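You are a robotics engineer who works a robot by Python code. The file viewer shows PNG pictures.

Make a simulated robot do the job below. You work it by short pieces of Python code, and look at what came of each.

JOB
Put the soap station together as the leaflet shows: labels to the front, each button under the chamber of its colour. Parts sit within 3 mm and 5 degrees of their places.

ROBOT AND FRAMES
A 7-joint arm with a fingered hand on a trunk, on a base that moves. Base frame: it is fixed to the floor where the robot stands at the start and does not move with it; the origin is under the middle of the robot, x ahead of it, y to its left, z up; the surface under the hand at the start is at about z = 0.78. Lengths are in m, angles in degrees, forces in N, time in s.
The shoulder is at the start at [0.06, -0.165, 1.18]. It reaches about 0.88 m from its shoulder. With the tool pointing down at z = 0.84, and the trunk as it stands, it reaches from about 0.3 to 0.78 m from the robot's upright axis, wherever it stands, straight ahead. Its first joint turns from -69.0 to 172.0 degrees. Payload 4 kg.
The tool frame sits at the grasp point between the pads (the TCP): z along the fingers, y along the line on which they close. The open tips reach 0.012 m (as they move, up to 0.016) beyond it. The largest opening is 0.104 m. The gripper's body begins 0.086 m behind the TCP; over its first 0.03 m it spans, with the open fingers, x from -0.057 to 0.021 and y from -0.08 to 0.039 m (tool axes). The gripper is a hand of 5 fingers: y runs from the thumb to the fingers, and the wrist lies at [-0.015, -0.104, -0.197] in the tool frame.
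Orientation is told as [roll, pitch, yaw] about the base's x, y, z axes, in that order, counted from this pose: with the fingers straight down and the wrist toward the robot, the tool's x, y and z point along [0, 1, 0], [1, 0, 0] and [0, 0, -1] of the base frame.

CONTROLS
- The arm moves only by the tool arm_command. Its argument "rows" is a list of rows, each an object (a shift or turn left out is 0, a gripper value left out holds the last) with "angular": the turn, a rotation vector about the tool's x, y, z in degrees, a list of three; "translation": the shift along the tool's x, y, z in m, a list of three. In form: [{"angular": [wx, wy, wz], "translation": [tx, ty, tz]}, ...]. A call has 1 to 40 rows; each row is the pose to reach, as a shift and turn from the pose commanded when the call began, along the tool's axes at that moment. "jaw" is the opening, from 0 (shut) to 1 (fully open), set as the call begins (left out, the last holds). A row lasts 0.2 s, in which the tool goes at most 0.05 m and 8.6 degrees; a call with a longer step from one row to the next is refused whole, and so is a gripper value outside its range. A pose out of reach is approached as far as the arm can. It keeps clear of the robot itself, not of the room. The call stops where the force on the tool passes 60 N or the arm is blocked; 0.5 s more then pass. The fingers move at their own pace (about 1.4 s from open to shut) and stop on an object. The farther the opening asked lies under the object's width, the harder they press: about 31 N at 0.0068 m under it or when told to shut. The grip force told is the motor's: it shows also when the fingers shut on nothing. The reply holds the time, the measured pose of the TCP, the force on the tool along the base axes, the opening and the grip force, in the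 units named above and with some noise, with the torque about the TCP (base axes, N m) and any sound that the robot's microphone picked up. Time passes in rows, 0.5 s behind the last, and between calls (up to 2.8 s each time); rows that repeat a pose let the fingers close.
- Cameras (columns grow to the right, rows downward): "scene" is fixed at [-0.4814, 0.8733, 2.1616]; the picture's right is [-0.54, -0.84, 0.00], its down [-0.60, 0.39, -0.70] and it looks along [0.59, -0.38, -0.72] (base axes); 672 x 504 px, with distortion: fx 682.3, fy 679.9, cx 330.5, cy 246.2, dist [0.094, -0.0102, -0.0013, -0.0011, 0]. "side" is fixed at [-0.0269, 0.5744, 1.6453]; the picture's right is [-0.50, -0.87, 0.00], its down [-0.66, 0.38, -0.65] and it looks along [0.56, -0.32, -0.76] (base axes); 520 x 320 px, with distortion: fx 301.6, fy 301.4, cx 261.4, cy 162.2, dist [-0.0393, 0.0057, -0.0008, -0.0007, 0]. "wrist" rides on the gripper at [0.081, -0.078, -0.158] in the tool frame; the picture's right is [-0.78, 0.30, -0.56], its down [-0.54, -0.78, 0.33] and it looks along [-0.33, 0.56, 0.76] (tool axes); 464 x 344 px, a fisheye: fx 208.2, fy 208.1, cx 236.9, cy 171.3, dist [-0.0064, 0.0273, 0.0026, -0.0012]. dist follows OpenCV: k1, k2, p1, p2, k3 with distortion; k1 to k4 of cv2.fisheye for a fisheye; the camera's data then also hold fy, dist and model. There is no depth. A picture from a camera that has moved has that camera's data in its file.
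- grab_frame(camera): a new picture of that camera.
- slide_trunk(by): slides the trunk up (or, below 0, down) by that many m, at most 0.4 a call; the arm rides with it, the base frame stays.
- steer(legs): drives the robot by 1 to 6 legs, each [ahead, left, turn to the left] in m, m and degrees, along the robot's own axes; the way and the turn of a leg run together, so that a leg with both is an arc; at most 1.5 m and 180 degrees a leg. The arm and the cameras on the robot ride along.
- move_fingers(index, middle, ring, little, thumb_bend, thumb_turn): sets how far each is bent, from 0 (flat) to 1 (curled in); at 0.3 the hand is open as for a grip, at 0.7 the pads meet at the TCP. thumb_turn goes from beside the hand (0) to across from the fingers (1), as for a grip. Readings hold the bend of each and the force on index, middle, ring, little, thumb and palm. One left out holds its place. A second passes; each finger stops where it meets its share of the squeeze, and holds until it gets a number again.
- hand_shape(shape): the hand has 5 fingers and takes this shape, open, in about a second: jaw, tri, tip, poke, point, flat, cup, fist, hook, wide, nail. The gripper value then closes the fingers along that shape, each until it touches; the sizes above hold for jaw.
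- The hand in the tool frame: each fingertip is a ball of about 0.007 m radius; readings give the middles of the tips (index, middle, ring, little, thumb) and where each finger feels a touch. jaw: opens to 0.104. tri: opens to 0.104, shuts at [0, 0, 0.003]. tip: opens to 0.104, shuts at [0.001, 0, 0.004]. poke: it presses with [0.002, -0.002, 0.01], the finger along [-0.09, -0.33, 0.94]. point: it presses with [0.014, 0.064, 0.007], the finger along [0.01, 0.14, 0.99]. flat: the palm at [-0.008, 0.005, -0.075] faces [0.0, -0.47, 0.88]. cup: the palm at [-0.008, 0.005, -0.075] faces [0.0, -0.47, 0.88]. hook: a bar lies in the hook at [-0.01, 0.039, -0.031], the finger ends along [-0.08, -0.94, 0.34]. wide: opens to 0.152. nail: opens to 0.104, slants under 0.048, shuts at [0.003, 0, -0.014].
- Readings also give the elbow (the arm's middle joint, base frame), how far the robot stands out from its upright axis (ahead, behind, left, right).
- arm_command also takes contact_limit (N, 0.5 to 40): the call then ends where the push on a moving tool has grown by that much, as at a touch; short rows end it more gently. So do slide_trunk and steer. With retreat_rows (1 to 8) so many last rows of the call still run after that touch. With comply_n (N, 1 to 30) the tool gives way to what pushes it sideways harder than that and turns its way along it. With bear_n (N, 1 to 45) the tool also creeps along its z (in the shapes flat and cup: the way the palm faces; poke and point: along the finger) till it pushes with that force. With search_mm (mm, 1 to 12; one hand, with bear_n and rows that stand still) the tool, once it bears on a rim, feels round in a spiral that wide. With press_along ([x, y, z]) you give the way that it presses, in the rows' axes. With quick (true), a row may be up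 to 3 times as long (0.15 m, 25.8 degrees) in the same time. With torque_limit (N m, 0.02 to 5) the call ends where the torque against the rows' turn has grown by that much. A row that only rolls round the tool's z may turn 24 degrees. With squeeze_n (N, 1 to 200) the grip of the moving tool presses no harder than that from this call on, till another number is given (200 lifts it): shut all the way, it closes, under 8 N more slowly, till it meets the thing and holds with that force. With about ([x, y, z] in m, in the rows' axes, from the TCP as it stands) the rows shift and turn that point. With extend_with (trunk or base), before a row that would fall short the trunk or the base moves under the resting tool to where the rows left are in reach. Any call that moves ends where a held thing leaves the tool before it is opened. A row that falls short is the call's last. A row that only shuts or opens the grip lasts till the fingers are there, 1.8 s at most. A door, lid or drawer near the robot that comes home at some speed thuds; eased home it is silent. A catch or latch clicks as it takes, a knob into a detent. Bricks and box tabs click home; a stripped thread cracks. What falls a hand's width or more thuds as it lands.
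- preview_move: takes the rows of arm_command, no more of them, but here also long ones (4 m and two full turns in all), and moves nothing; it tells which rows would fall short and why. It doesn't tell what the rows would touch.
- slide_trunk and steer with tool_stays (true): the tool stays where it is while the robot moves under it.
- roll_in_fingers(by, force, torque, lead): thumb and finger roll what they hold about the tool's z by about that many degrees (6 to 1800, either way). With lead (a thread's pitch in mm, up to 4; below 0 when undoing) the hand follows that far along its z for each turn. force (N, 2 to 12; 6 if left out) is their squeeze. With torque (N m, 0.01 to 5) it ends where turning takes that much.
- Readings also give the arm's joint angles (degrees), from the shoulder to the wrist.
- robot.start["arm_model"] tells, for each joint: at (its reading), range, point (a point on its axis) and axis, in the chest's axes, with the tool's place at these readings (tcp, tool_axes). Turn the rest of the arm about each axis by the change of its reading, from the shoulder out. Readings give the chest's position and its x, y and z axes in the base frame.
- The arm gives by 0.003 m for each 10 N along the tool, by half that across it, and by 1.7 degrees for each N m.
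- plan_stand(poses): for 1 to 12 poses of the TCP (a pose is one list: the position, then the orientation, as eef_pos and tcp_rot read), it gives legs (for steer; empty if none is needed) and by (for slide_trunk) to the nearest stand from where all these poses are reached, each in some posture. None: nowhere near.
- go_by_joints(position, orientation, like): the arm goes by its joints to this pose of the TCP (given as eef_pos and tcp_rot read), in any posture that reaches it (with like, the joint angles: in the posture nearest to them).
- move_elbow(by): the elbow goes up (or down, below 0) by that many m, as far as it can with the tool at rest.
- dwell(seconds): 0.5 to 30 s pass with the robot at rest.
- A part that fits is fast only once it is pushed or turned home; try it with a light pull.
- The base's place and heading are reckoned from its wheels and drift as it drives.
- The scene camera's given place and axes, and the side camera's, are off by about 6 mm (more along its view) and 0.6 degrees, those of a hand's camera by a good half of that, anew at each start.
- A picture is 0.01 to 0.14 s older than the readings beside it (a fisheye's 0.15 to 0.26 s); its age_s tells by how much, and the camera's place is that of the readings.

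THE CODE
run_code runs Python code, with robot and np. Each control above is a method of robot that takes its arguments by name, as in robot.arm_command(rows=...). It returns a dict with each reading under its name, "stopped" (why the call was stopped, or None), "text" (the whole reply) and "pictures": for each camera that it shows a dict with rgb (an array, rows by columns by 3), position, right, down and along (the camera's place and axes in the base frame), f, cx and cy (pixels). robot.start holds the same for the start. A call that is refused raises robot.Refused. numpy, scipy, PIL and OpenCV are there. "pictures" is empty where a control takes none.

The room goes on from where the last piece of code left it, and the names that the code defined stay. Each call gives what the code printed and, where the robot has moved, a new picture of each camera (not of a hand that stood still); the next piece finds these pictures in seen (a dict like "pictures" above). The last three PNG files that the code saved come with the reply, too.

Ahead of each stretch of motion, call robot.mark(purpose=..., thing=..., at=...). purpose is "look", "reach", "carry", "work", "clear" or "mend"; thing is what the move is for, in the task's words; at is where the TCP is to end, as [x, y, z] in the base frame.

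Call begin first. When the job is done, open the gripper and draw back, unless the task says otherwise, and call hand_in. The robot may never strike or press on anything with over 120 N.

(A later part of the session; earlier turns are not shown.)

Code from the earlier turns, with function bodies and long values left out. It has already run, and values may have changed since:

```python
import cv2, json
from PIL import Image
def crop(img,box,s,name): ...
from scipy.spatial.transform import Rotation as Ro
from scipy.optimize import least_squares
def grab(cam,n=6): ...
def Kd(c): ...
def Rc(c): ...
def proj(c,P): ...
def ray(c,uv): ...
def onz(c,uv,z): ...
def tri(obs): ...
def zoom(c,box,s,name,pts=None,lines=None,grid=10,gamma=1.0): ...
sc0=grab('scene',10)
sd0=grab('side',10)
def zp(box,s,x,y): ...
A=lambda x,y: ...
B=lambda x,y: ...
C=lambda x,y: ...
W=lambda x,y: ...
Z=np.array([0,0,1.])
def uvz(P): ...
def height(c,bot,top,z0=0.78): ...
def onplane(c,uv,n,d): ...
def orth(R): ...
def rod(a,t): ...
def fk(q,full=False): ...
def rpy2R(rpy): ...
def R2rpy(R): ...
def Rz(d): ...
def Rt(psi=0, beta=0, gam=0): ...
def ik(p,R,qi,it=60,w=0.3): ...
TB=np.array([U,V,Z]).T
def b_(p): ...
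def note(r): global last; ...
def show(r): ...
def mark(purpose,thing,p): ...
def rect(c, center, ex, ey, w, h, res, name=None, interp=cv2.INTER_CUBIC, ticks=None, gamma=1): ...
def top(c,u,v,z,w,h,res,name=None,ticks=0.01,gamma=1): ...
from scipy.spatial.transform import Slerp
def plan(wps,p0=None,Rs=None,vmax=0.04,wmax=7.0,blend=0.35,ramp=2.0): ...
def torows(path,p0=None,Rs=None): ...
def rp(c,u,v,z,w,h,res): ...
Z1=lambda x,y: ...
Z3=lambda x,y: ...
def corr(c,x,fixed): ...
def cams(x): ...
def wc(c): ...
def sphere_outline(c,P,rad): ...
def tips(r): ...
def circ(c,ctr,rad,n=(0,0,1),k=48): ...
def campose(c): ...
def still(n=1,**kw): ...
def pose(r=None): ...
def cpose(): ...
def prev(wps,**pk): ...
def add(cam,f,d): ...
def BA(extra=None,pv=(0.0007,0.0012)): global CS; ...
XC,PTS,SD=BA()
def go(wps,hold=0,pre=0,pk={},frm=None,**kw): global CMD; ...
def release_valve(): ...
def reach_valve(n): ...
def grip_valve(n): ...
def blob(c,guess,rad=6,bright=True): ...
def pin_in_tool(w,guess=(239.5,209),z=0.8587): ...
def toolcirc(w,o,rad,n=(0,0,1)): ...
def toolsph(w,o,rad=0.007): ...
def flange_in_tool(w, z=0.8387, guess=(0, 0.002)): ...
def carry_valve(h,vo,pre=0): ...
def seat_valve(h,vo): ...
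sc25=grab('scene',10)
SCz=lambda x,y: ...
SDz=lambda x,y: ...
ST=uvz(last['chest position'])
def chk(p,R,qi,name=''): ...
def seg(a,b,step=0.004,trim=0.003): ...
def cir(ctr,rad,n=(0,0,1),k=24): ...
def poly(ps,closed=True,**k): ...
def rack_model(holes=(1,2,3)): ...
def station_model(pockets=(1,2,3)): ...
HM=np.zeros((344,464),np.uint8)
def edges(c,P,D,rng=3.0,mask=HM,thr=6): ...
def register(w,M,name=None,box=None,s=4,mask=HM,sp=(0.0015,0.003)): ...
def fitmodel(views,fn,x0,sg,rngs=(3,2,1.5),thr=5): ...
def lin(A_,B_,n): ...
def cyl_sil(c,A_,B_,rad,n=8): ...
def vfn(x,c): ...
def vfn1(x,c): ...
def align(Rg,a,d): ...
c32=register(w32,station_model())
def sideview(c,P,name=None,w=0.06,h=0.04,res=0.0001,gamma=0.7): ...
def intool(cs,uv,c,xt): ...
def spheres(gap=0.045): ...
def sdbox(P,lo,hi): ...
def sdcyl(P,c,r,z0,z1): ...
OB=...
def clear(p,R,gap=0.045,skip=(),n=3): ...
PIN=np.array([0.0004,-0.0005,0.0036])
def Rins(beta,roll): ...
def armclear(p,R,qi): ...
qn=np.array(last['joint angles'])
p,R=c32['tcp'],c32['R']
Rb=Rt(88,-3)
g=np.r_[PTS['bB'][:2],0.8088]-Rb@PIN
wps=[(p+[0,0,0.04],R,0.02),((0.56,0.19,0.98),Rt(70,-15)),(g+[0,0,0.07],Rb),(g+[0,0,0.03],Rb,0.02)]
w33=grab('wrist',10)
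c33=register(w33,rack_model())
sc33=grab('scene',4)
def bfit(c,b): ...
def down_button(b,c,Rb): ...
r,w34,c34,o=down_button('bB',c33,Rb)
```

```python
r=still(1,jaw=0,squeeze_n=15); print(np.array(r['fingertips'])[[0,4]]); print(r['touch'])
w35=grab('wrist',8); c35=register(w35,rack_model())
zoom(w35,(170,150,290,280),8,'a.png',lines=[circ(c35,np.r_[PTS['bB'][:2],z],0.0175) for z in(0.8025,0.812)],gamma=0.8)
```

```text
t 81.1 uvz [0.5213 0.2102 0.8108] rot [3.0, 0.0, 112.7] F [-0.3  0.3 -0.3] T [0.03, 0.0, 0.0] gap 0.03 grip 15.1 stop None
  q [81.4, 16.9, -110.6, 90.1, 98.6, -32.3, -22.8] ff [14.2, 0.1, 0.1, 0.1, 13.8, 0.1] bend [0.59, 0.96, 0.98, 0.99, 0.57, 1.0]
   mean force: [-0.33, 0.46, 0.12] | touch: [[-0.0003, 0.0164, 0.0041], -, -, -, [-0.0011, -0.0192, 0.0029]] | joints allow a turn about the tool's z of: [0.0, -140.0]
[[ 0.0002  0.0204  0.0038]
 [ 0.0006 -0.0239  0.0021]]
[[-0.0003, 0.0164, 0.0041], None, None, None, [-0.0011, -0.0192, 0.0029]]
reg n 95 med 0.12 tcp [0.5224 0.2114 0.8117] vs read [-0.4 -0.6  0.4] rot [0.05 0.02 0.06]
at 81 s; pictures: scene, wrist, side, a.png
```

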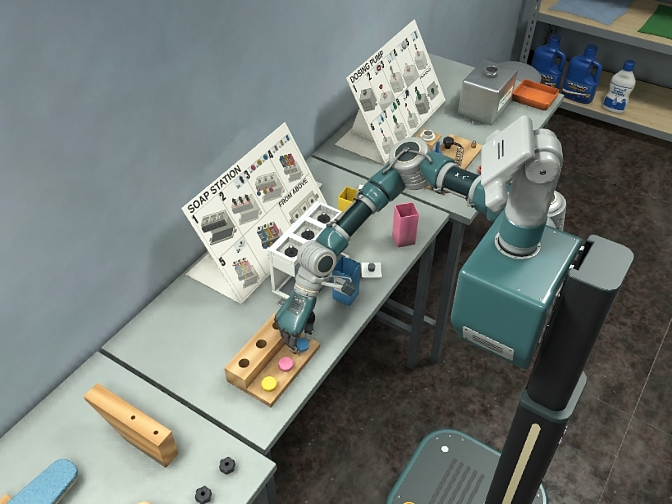

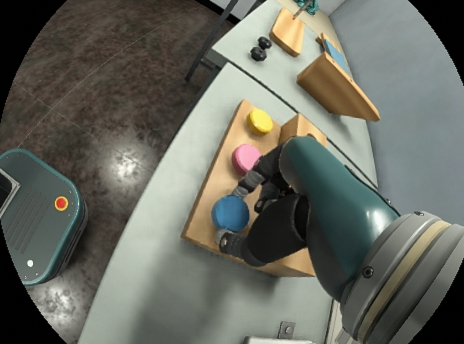

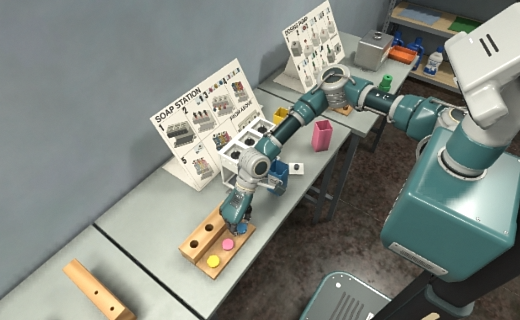

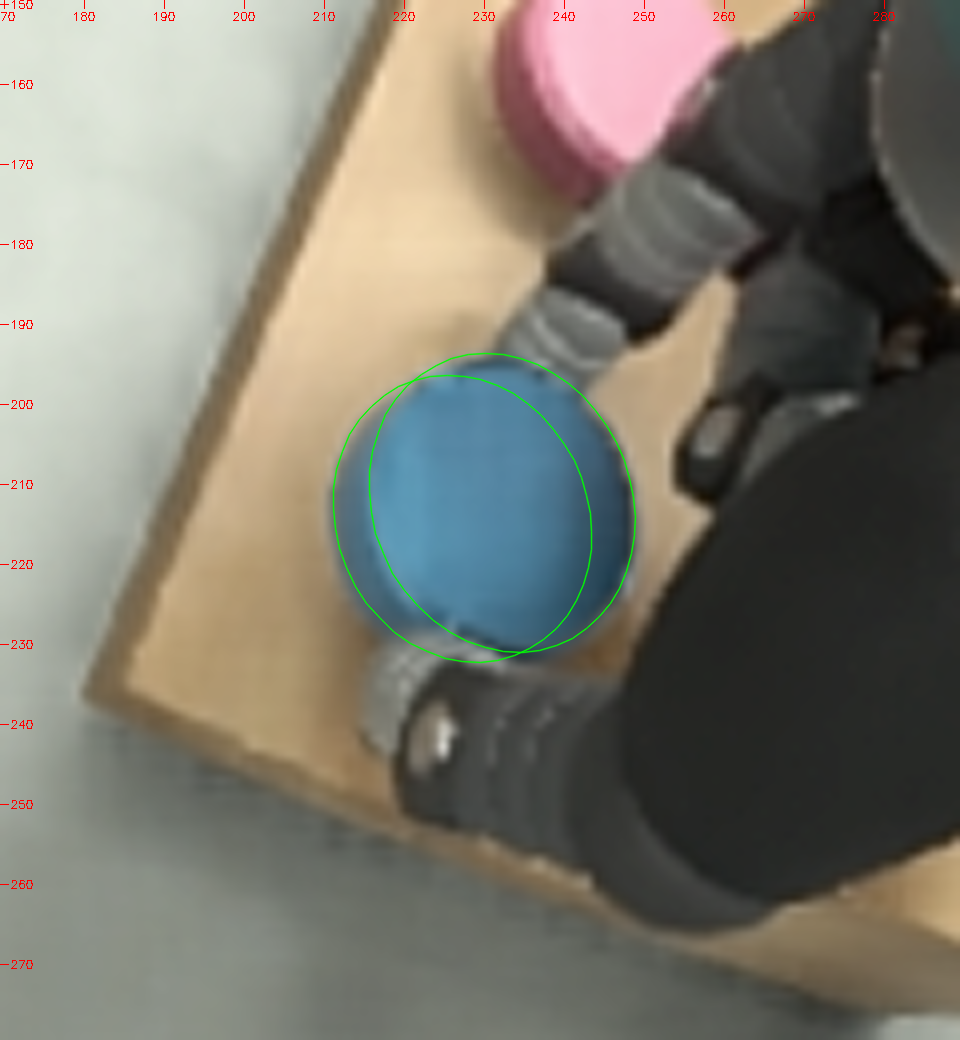

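```python
def pathclear(path,gap,skip=(),n=3):
    out=[]
    for i,(p,R) in enumerate(path): out+=[(float(a),k,o,i) for a,k,o in clear(p,R,gap,skip,1)]
    return sorted(out)[:n]
def carry_button(c,b,h,roll,run=True):
    p,R=c['tcp'],c['R']; bo=R.T@(np.r_[PTS[b][:2],0.8075]-p); ba=R.T@(-Z)
    Ri=align(Rins(np.degrees(np.arcsin(ba[0])),roll),ba,np.array([1.,0,0]))
    tg=PTS[h]+[-0.040,0,-0.0005]-Ri@bo; mid=Slerp([0,1],Ro.from_matrix([R,Ri]))
    wps=[(p+[0,0,0.032],R,0.012),(np.array([0.525,0.5*(p[1]+0.12),0.925]),mid(0.4).as_matrix()),(tg+[-0.012,0.015,0.03],mid(0.92).as_matrix()),(tg,Ri,0.015)]
    path=plan(wps,p,R); print(len(path),pathclear(path[3:],0.036,skip=(b,)))
    print(robot.preview_move(rows=torows(path,p,R))['text'].split('\n')[0])
    return wps,bo,ba,Ri,tg
wps,bo,ba,Ri,tg=carry_button(c35,'bB','bh1',-12); print(bo,ba,tg)
```

```text
19 [(15.7, 'tbase', 'bluech', 15), (19.8, 'tip', 'bluech', 14), (30.0, 'tip', 'bluech', 13)]
every row is in reach
[ 0.001  -0.0002  0.0043] [-0.0522 -0.0025  0.9986] [0.5565 0.064  0.9131]
at 81 s; pictures: scene, wrist, side
```

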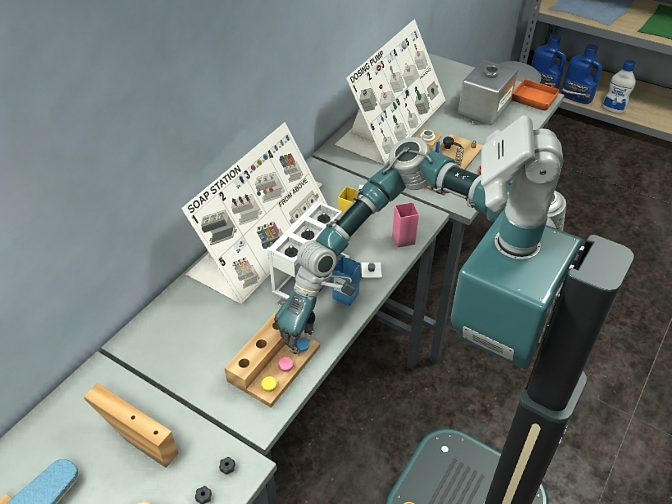

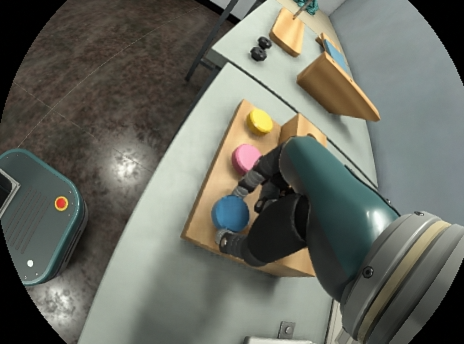

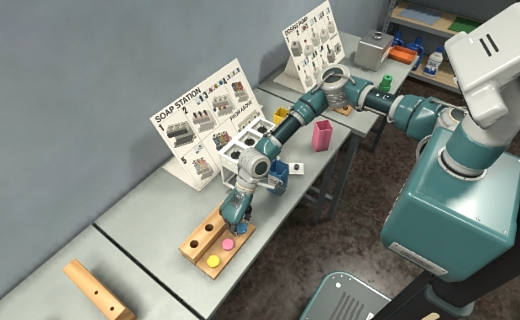

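```python
mark('carry','blue button',tg+[0.03,0,0])
r=go(wps,frm=(c35['tcp'],c35['R']),hold=1); print(np.array(r['fingertips'])[[0,4]])
w36=grab('wrist',10); sc36=grab('scene',8); sd36=grab('side',8)
def front_model(holes=(1,2,3)):
    zb=0.8937; dz=np.array([0,0,zb-0.9295])
    M=[seg(PTS['dTL'],PTS['dTR']),seg(PTS['dTL'],PTS['dTL']+dz),seg(PTS['dTR'],PTS['dTR']+dz),seg(PTS['dTL']+dz,PTS['dTR']+dz),seg(PTS['tFL'],PTS['tFR'])]
    M+=[cir(PTS['bh%d'%i],0.005,(1,0,0),16) for i in holes]
    return M
c36=wc(w36); M=front_model()
zoom(w36,(140,130,340,344),5,'a.png',pts=proj(c36,np.vstack([m[0] for m in M])@TB.T),gamma=0.7)
a1=zoom(sc36,(285,245,345,305),11,None,gamma=0.8); a2=zoom(sd36,(230,148,278,196),13.75,None,gamma=0.8); Image.fromarray(np.hstack([a1,a2])).save('b.png')
```

```text
t 85.3 uvz [0.5547 0.0636 0.9154] rot [-87.1, 12.1, 114.7] F [-0.2  0.3 -0.2] T [0.01, -0.04, 0.0] gap 0.0293 grip 15.2 stop None
  q [75.3, 43.2, -124.7, 127.2, -43.3, -59.4, 16.6] ff [13.7, 0.0, 0.1, 0.0, 13.7, 0.0] bend [0.59, 1.0, 1.0, 1.0, 0.57, 1.0]
   touch: [[0.0006, 0.017, 0.004], -, -, -, [-0.0006, -0.0191, 0.0027]] | joints allow a turn about the tool's z of: [210.0, -160.0]
   cam pose [0.5548 0.064  0.9141] err mm [-1.6  0.   1. ] rot err [-0.2   0.08  0.1 ]
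[[ 0.0002  0.0204  0.0038]
 [ 0.0006 -0.0239  0.0021]]
at 85 s; pictures: scene, wrist, side, a.png, b.png
```

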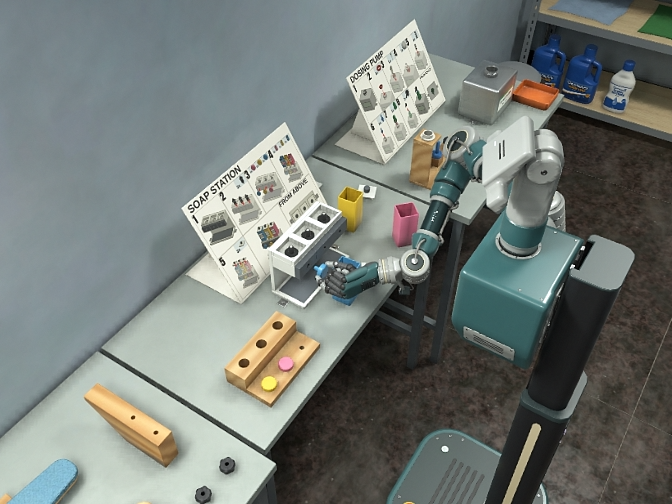

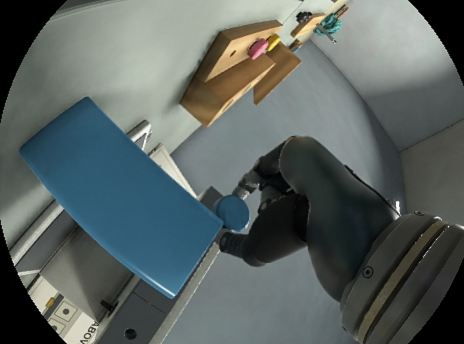

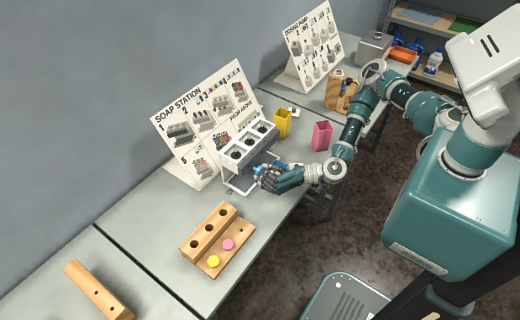

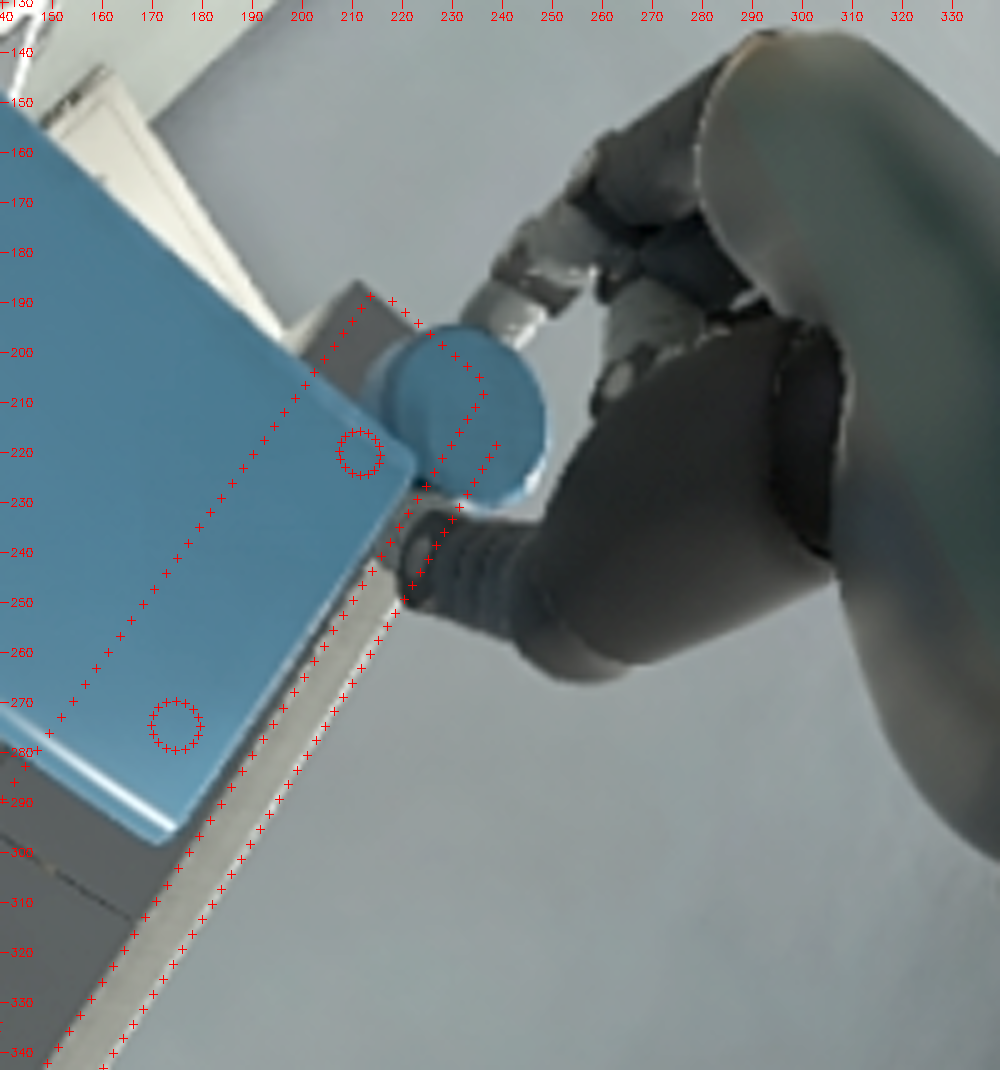

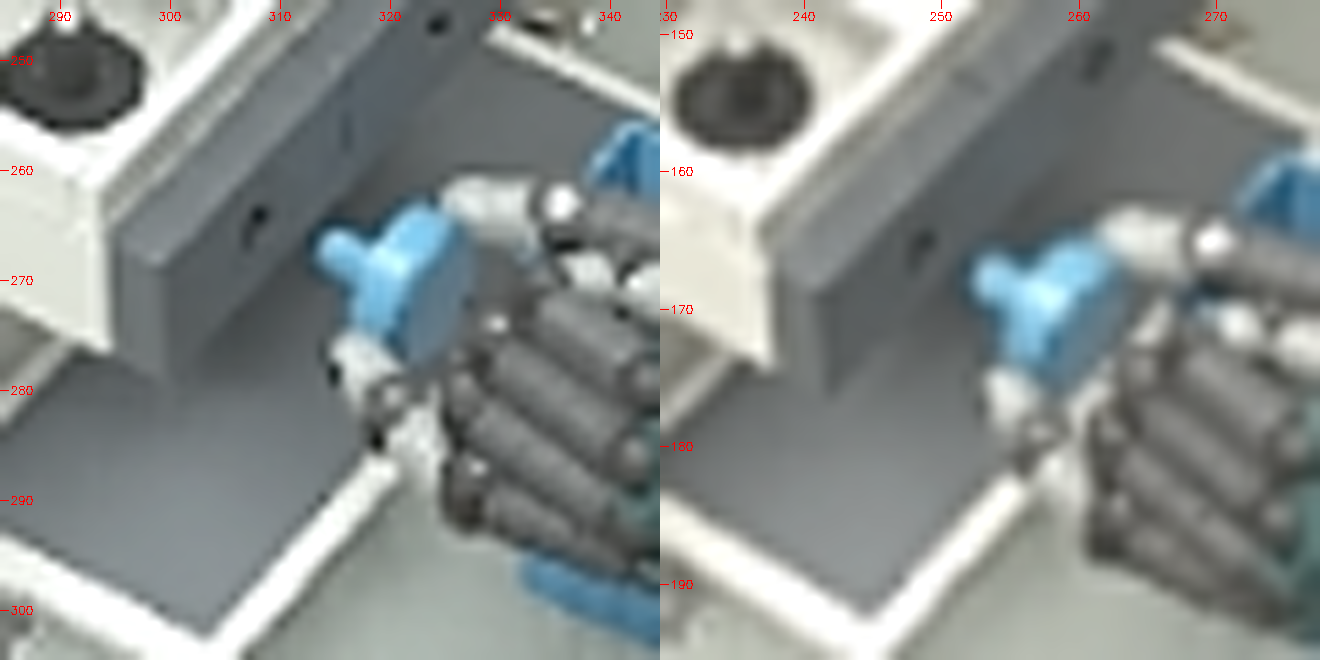

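```python
def bluemask(w,base=HM):
    im=w['rgb'].astype(int); m=((im[:,:,2]-im[:,:,0])>35).astype(np.uint8); m=cv2.dilate(m,np.ones((7,7),np.uint8)); return m|base
HM2=HM.copy(); cv2.circle(HM2,(231,213),24,1,-1)
def front_model(holes=(1,2,3),zh=0.9118):
    dz=np.array([0,0,0.8937-0.9295])
    M=[seg(PTS['dTL'],PTS['dTR'],0.002),seg(PTS['dTL'],PTS['dTL']+dz,0.001,0.001),seg(PTS['dTR'],PTS['dTR']+dz,0.002),seg(PTS['dTL']+dz,PTS['dTR']+dz,0.002),seg(PTS['tFL'],PTS['tFR'])]
    M+=[seg(PTS[s],PTS[s]+dz,0.002) for s in()]
    M+=[cir(np.r_[PTS['bh%d'%i][:2],zh],0.0055,(1,0,0),20) for i in holes]
    return M
c36=register(w36,front_model()+poly([PTS['lBR'],PTS['lFR'],PTS['lFL']],False)+poly([PTS['hBR'],PTS['hFR'],PTS['hFL']],False),'a.png',(60,10,320,344),4,mask=bluemask(w36,HM2))
ims=[rect(c36,(0.6008,-0.0085,0.912),(0,-1,0),(0,0,1),0.24,0.08,0.0002,ticks=0.01,gamma=0.6),rect(c36,(0.6008,-0.08,0.912),(0,-1,0),(0,0,1),0.09,0.05,0.000075,ticks=0.005,gamma=0.6)]
Image.fromarray(np.vstack([i[:,:1199] for i in ims])).save('b.png')
```

```text
reg n 195 med 0.13 tcp [0.5558 0.0661 0.915 ] vs read [0.9 2.1 0.9] rot [ 0.08 -0.04  0.25]
at 85 s; pictures: a.png, b.png
```

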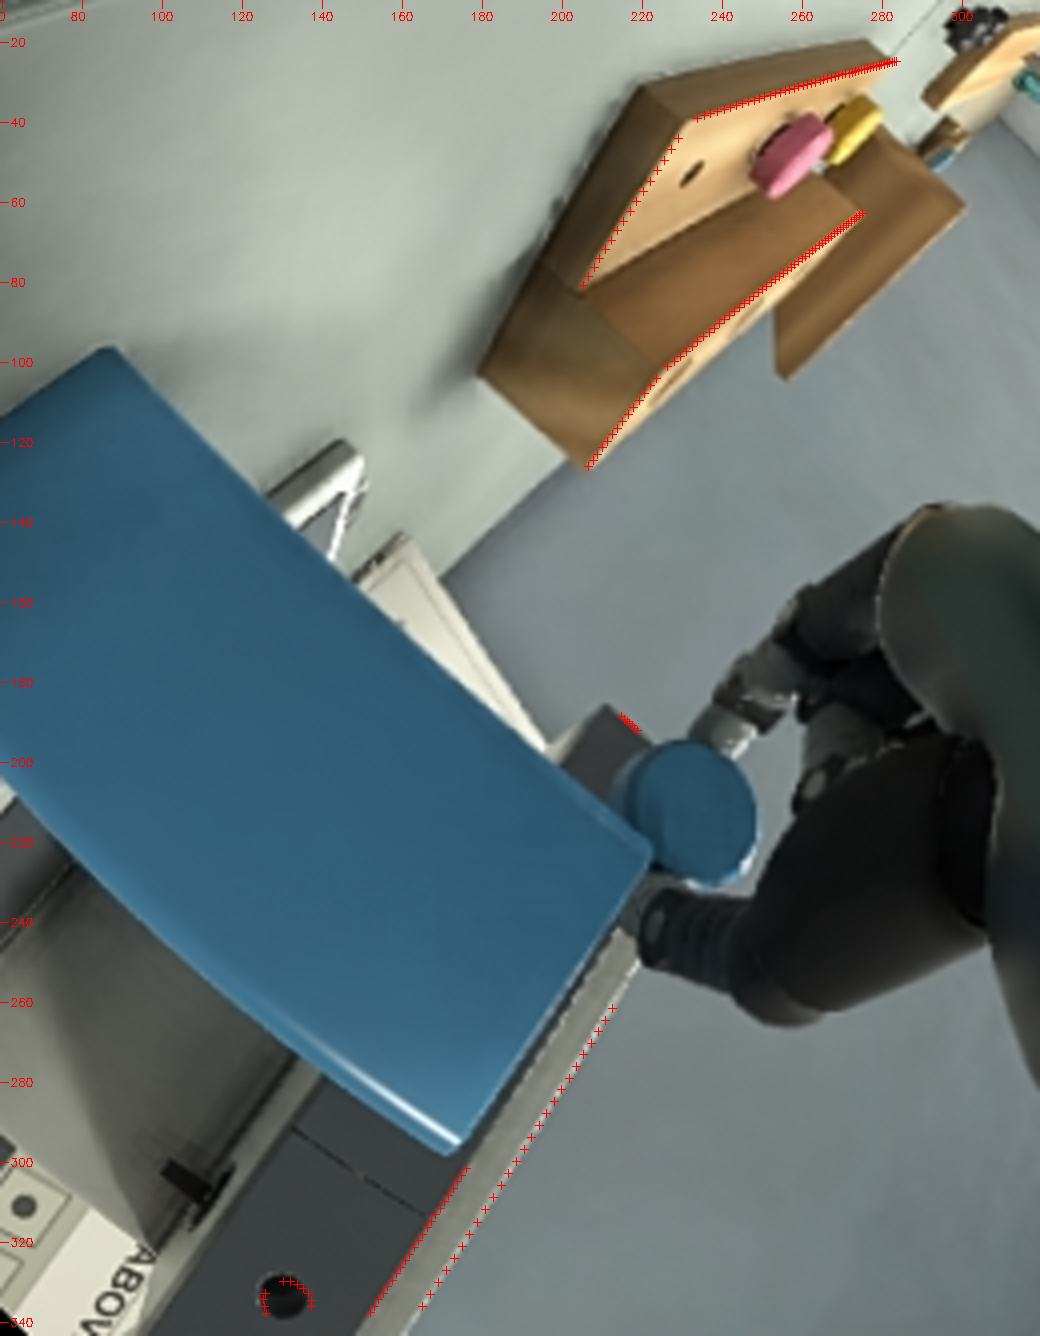

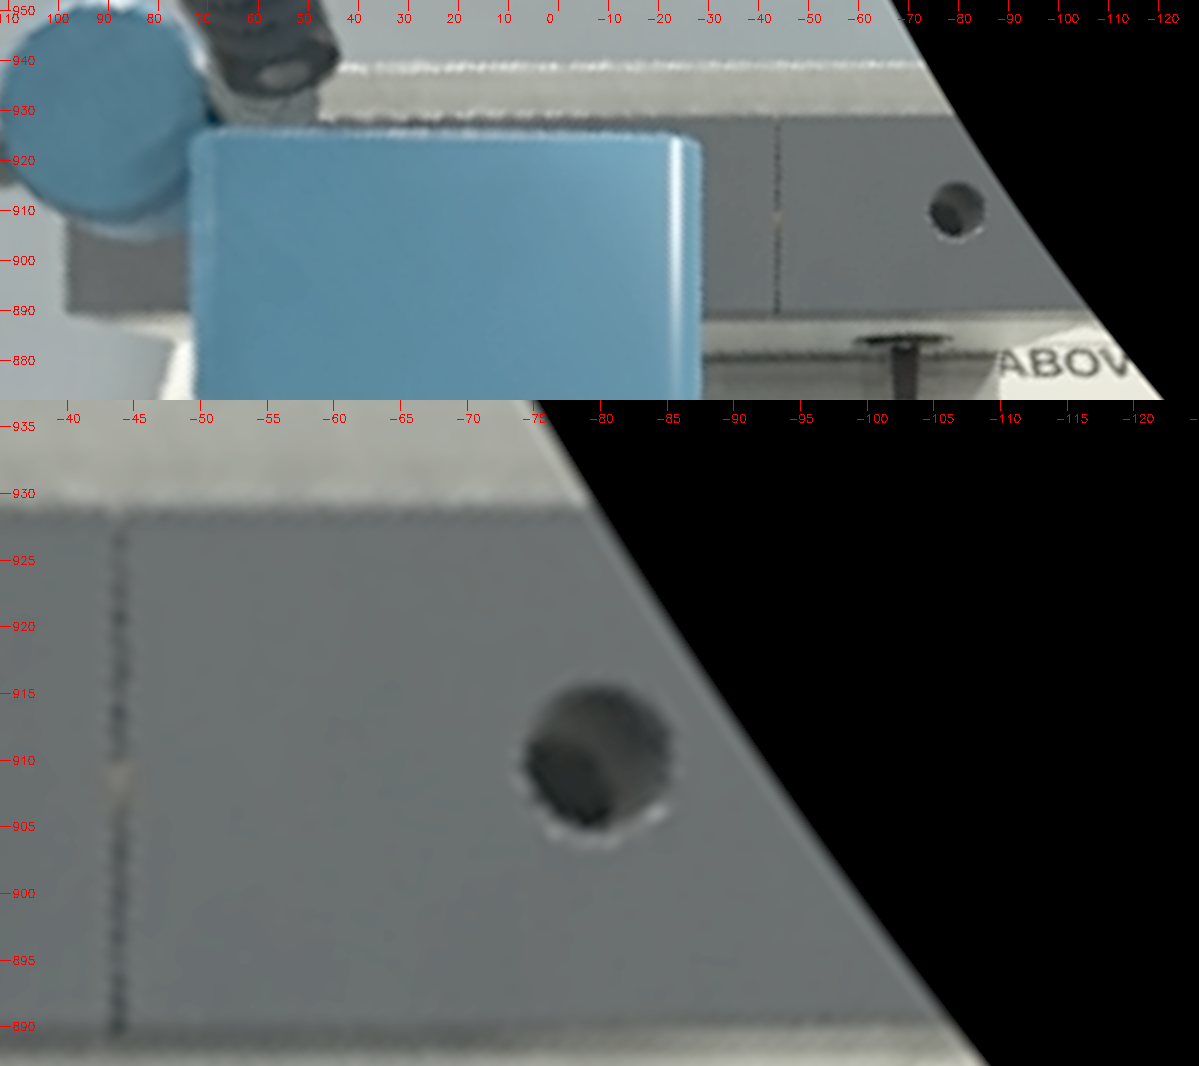

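```python
for i in(1,2,3): PTS['bh%d'%i]=np.array([0.6008,PTS['h%d'%i][1],0.9094])
def front_model(holes=(1,2,3)):
    dz=np.array([0,0,-0.04])
    M=[seg(PTS['dTL'],PTS['dTR'],0.002),seg(PTS['dTL'],PTS['dTL']+dz,0.001,0.001),seg(PTS['dTR'],PTS['dTR']+dz,0.001,0.001),seg(PTS['dTL']+dz,PTS['dTR']+dz,0.002),seg(PTS['tFL'],PTS['tFR'])]
    M+=[cir(PTS['bh%d'%i],0.0057,(1,0,0),24) for i in holes]
    return M
RK=poly([PTS['lBR'],PTS['lFR'],PTS['lFL']],False)+poly([PTS['hBR'],PTS['hFR'],PTS['hFL']],False)
c36=register(w36,front_model()+RK,mask=bluemask(w36,HM2)); c36b=register(w36,front_model(),mask=bluemask(w36,HM2))
def drawbtn(c,o,a,L=0.022):
    return [circ(c,o-0.0045*a,0.0175,a),circ(c,o+0.005*a,0.0175,a),circ(c,o+0.009*a,0.0085,a),circ(c,o+L*a,0.0048,a)]
p,R=c36['tcp'],c36['R']; o=p+R@bo; a=R@ba; print(o,a)
o35=np.r_[PTS['bB'][:2],0.8075]
a1=zoom(w35,(200,185,260,245),10,None,lines=drawbtn(c35,o35,-Z)[:2],gamma=0.7); a2=zoom(w36,(200,185,260,245),10,None,lines=drawbtn(c36,o,a)[:2],gamma=0.6)
a3=zoom(w35,(200,185,260,245),10,None,gamma=0.7); a4=zoom(w36,(200,185,260,245),10,None,gamma=0.6)
Image.fromarray(np.vstack([np.hstack([a1,a2]),np.hstack([a3,a4])])).save('a.png')
a1=zoom(sc36,(300,255,335,285),18,None,gamma=0.8,lines=drawbtn(CS['sc'],o,a)+[circ(CS['sc'],PTS['bh1'],0.0055,(1,0,0))]); a2=zoom(sd36,(242,157,270,181),22.5,None,gamma=0.8,lines=drawbtn(CS['sd'],o,a)+[circ(CS['sd'],PTS['bh1'],0.0055,(1,0,0))]); Image.fromarray(np.hstack([a1,a2])).save('b.png')
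```

```text
reg n 227 med 0.15 tcp [0.5554 0.0659 0.9149] vs read [0.5 1.9 0.8] rot [ 0.03 -0.    0.33]
reg n 103 med 0.40 tcp [0.5553 0.0658 0.9145] vs read [0.5 1.8 0.4] rot [0.03 0.06 0.18]
[0.5596 0.0655 0.9137] [ 1.      0.0031 -0.0052]
at 85 s; pictures: a.png, b.png
```

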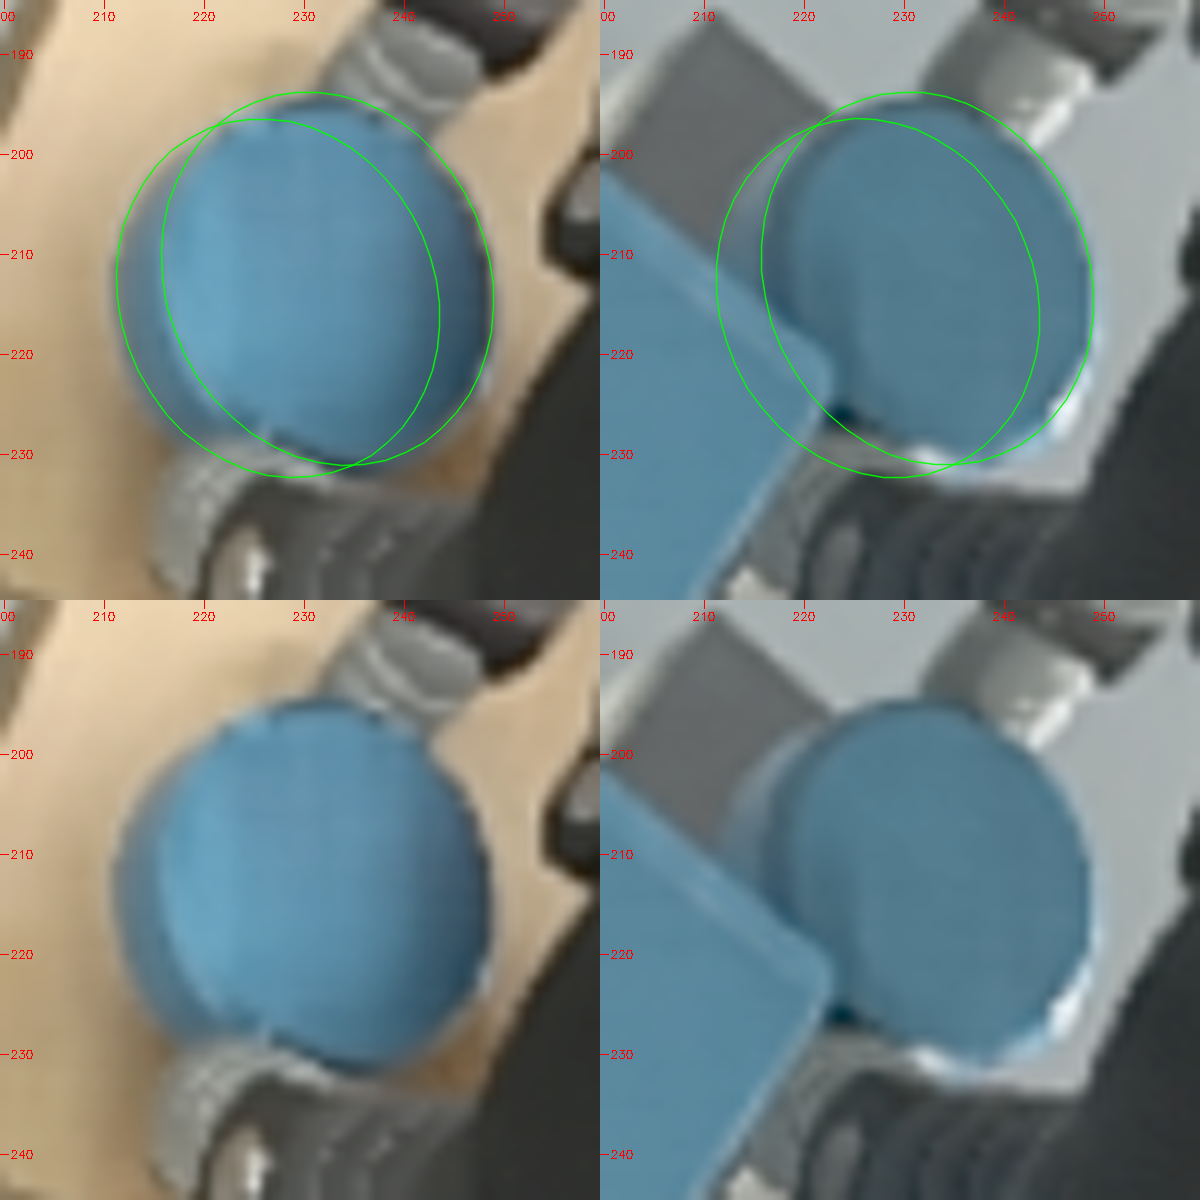

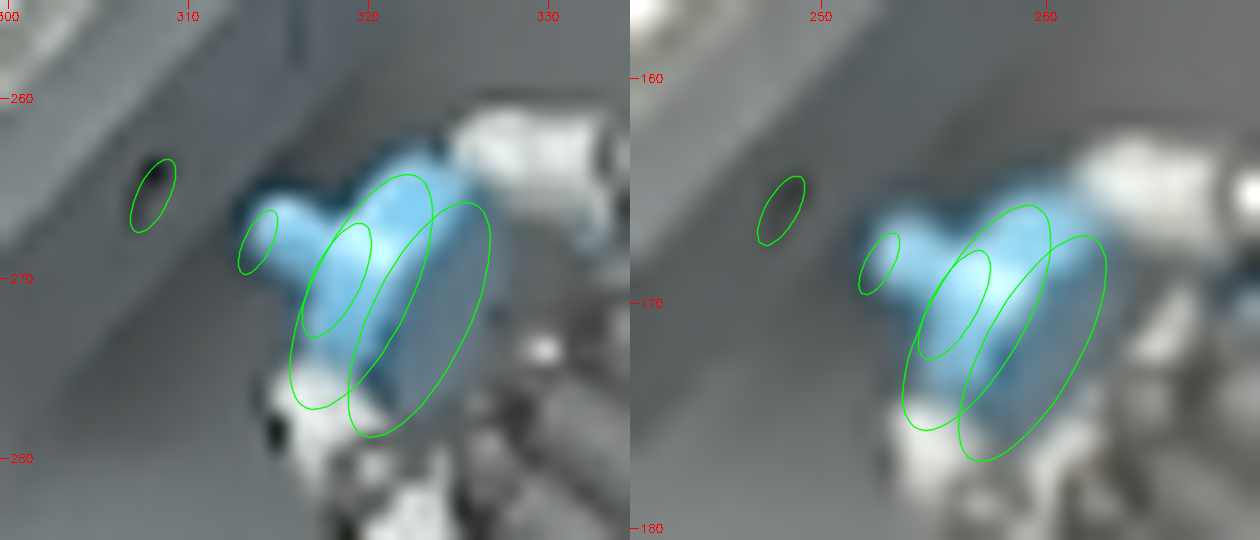

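```python
def regfixed(img,c0,M,rngs=(2,1.5,1.0)):
    P=np.vstack([m[0] for m in M]); D=np.vstack([m[1] for m in M]); c0=dict(c0); c0['rgb']=img; x=np.zeros(6); sg=np.array([0.004]*3+[0.003]*3)
    for rng in rngs:
        e,n,ok=edges(corr(c0,x,0),P,D,rng,None,4)
        def res(x):
            d=((proj(corr(c0,x,0),P[ok]@TB.T)-e[ok])*n[ok]).sum(1); return np.r_[np.sign(d)*np.sqrt(np.log1p((d/0.3)**2))*0.6,x/sg]
        x=least_squares(res,x,x_scale=sg).x
    c=corr(c0,x,0); d=((proj(c,P[ok]@TB.T)-e[ok])*n[ok]).sum(1)
    print('n',ok.sum(),'med',np.median(np.abs(d)).round(2),'shift at hole',proj(c,b_(PTS['bh1']))-proj(c0,b_(PTS['bh1']))); return c
MS=station_model()+rack_model()+front_model(())[:4]
sce=regfixed(sc25['rgb'],CS['sc'],rack_model()); sce=regfixed(sc0['rgb'],CS['sc'],station_model()+front_model(())[:4]+rack_model(())); sde=regfixed(sd0['rgb'],CS['sd'],station_model()+front_model(())[:4]+rack_model(()))
Pm=np.vstack([m[0] for m in station_model()+front_model()])
a1=zoom(sc36,(270,225,345,290),12,'a.png',gamma=0.9,pts=proj(sce,Pm[::2]@TB.T),lines=drawbtn(sce,o,a))
# hand check: fingertips and button by colour
def colourmask(img): 
    im=img.astype(float); return np.clip((im[:,:,2]-im[:,:,0]-10)/40,0,1)
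for nm,cc,im,box in(('sc',sce,sc36['rgb'],(310,258,331,281)),('sd',sde,sd36['rgb'],(249,161,265,178))):
    m=colourmask(im)[box[1]:box[3],box[0]:box[2]]; ys,xs=np.mgrid[box[1]:box[3],box[0]:box[2]]
    S_=8; can=np.zeros(((box[3]-box[1])*S_,(box[2]-box[0])*S_),np.uint8)
    for pts in(np.vstack(drawbtn(cc,o,a)[:2]),np.vstack([circ(cc,o,0.005,a),circ(cc,o+0.022*a,0.005,a)])):
        cv2.fillConvexPoly(can,cv2.convexHull(((pts-np.array(box[:2])+0.5)*S_-0.5).round().astype(np.int32)),1)
    mm=cv2.resize(can.astype(np.float32),m.shape[::-1],interpolation=cv2.INTER_AREA)
    print(nm,[(m*k).sum()/m.sum()-(mm*k).sum()/mm.sum() for k in(xs,ys)],m.sum(),mm.sum(),'px/mm u,v,z',[(proj(cc,b_(o+0.001*e))-proj(cc,b_(o)))[0].round(2) for e in np.eye(3)])
```

```text
n 279 med 0.03 shift at hole [[ 0.0368 -0.2422]]
n 772 med 0.02 shift at hole [[-0.1562 -0.0244]]
n 755 med 0.02 shift at hole [[0.01   0.0498]]
sc [np.float64(0.1877751588051524), np.float64(-1.9932347029949256)] 149.525 131.98438 px/mm u,v,z [array([-0.34, -0.17]), array([-0.23,  0.25]), array([-0.  , -0.27])]
sd [np.float64(0.07723833899308374), np.float64(-1.6027989635217637)] 91.45 81.75 px/mm u,v,z [array([-0.26, -0.15]), array([-0.19,  0.2 ]), array([-0. , -0.2])]
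at 85 s; pictures: a.png
```

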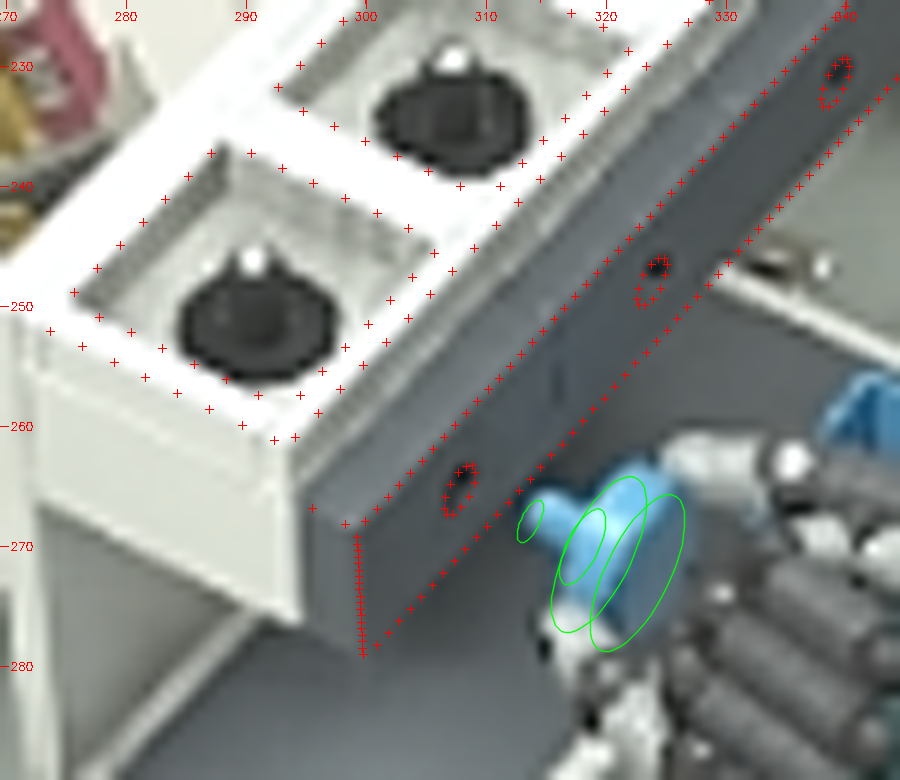

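```python
p,R=c36['tcp']+np.array([0,-0.0005,0]),c36['R']; bo2=bo+np.array([0,-0.0007,0])
Ri=align(R,ba,np.array([1.,0,0]))
def btn_tcp(h,du,Ri,bo): return PTS[h]+[du,0,0]-Ri@bo
mark('work','blue button',btn_tcp('bh1',-0.009,Ri,bo2))
r=go([(btn_tcp('bh1',-0.029,Ri,bo2),Ri,0.005),(btn_tcp('bh1',-0.008,Ri,bo2),Ri,0.003)],frm=(p,R),pk=dict(ramp=1,blend=0.2),contact_limit=6)
def look_front(holes=(1,2,3)):
    w=grab('wrist',8); c=register(w,front_model(holes)+RK,mask=bluemask(w,HM2)); return w,c
w37,c37=look_front((2,3)); sc37=grab('scene',6); o=c37['tcp']+c37['R']@bo2; a=c37['R']@ba; print(o,o-PTS['bh1'],np.array(r['fingertips'])[[0,4]])
a1=zoom(w37,(190,175,270,255),8,None,lines=drawbtn(c37,o,a)[:2],gamma=0.6); a2=zoom(sc37,(292,248,332,288),16,None,gamma=0.8,lines=drawbtn(sce,o,a)[:2]); Image.fromarray(np.hstack([a1,a2])).save('a.png')
```

```text
t 88.1 uvz [0.5824 0.0627 0.9101] rot [-87.5, 12.2, 114.4] F [-1.6  1.1 -0.5] T [-0.06, 0.0, -0.01] gap 0.0298 grip 15.3 stop stopped in row 11: the force on the tool changed by as much as was asked; the commanded pose now lies on the row's line, as far along as the tool got
  q [75.4, 42.5, -122.6, 122.3, -43.1, -55.6, 18.7] ff [15.0, 0.0, 0.0, 0.1, 14.0, 0.0] bend [0.59, 1.0, 1.0, 1.0, 0.57, 1.0]
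   touch: [[0.0015, 0.0166, 0.0031], -, -, -, [0.0003, -0.0193, 0.0029]] | joints allow a turn about the tool's z of: [210.0, -160.0] | stopped in row 11: the force on the tool changed by as much as was asked; the commanded pose now lies on the row's line, as far along as the tool got
   cam pose [0.5834 0.0643 0.9094] err mm [-5.2  0.  -1. ] rot err [-0.2  -0.34 -0.06]
reg n 172 med 0.12 tcp [0.5832 0.0663 0.9096] vs read [-0.2  1.9  0.2] rot [-0.01  0.05  0.15]
[0.5874 0.0652 0.9086] [-0.0134  0.002  -0.0008] [[ 0.0008  0.0216  0.0041]
 [ 0.0006 -0.0239  0.0021]]
at 88 s; pictures: scene, wrist, side, a.png
```

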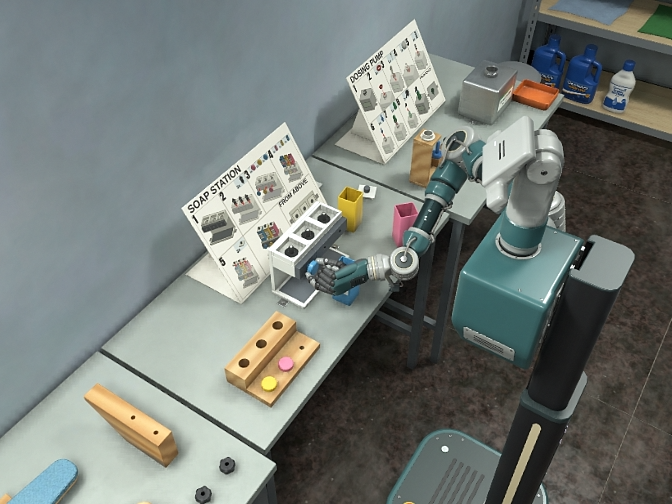

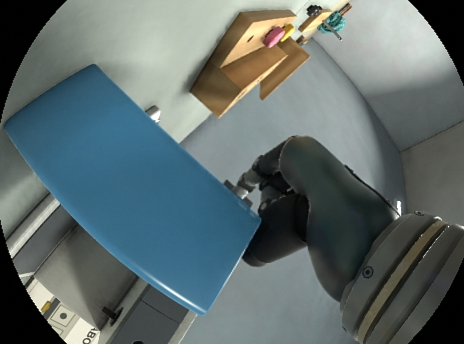

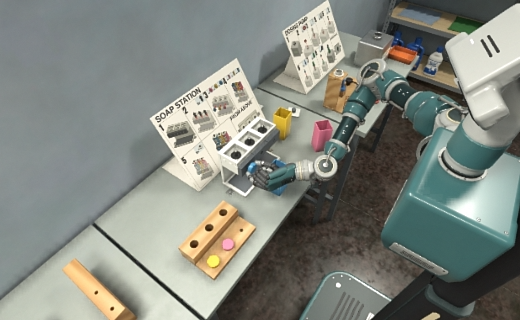

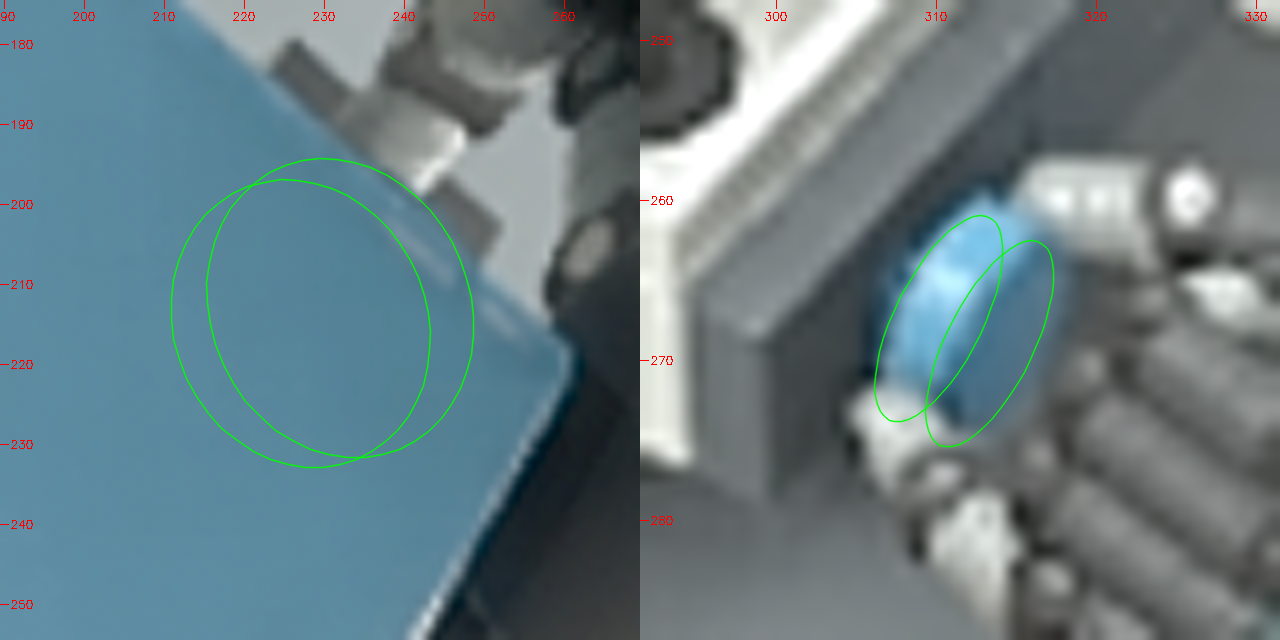

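```python
p,R=c37['tcp'],c37['R']
mark('work','blue button',p+[0.0045,0,0])
r=go([(p+[0.010,0,0],R,0.002)],frm=(p,R),pk=dict(ramp=0.5),contact_limit=22,squeeze_n=25)
w38,c38=look_front((2,3)); sc38=grab('scene',6); o=c38['tcp']+c38['R']@bo2; a=c38['R']@ba; print(o,o-PTS['bh1'],np.array(r['fingertips'])[[0,4]])
X=np.array([1.,0,0])
a2=zoom(sc38,(292,248,332,288),16,None,gamma=0.8,lines=drawbtn(sce,PTS['bh1']-0.009*X,X)[:2]); a1=zoom(sc37,(292,248,332,288),16,None,gamma=0.8,lines=drawbtn(sce,PTS['bh1']-0.009*X,X)[:2]); Image.fromarray(np.hstack([a1,a2])).save('a.png')
```

```text
t 89.8 uvz [0.5875 0.0637 0.9105] rot [-87.3, 12.3, 114.5] F [-9.6  0.7  2.3] T [-0.04, -0.03, 0.0] gap 0.028 grip 25.6 stop None
  q [75.6, 42.5, -122.1, 121.3, -42.8, -54.3, 19.2] ff [24.9, 0.0, 0.0, 0.0, 25.2, 0.0] bend [0.59, 1.0, 1.0, 1.0, 0.57, 1.0]
   touch: [[0.0019, 0.0164, 0.004], -, -, -, [-0.0002, -0.0182, 0.0022]] | joints allow a turn about the tool's z of: [210.0, -160.0] | heard: snap
   cam pose [0.5885 0.0641 0.9101] err mm [-4.6 -2.2  0.5] rot err [-0.22  0.14  0.09]
reg n 173 med 0.13 tcp [0.5867 0.0658 0.9099] vs read [-1.9  1.7 -0.2] rot [-0.06  0.1   0.17]
[0.5909 0.0648 0.9089] [-0.0099  0.0015 -0.0005] [[ 0.0021  0.0208  0.0039]
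 [ 0.0008 -0.0232  0.0013]]
at 90 s; pictures: scene, wrist, side, a.png
```

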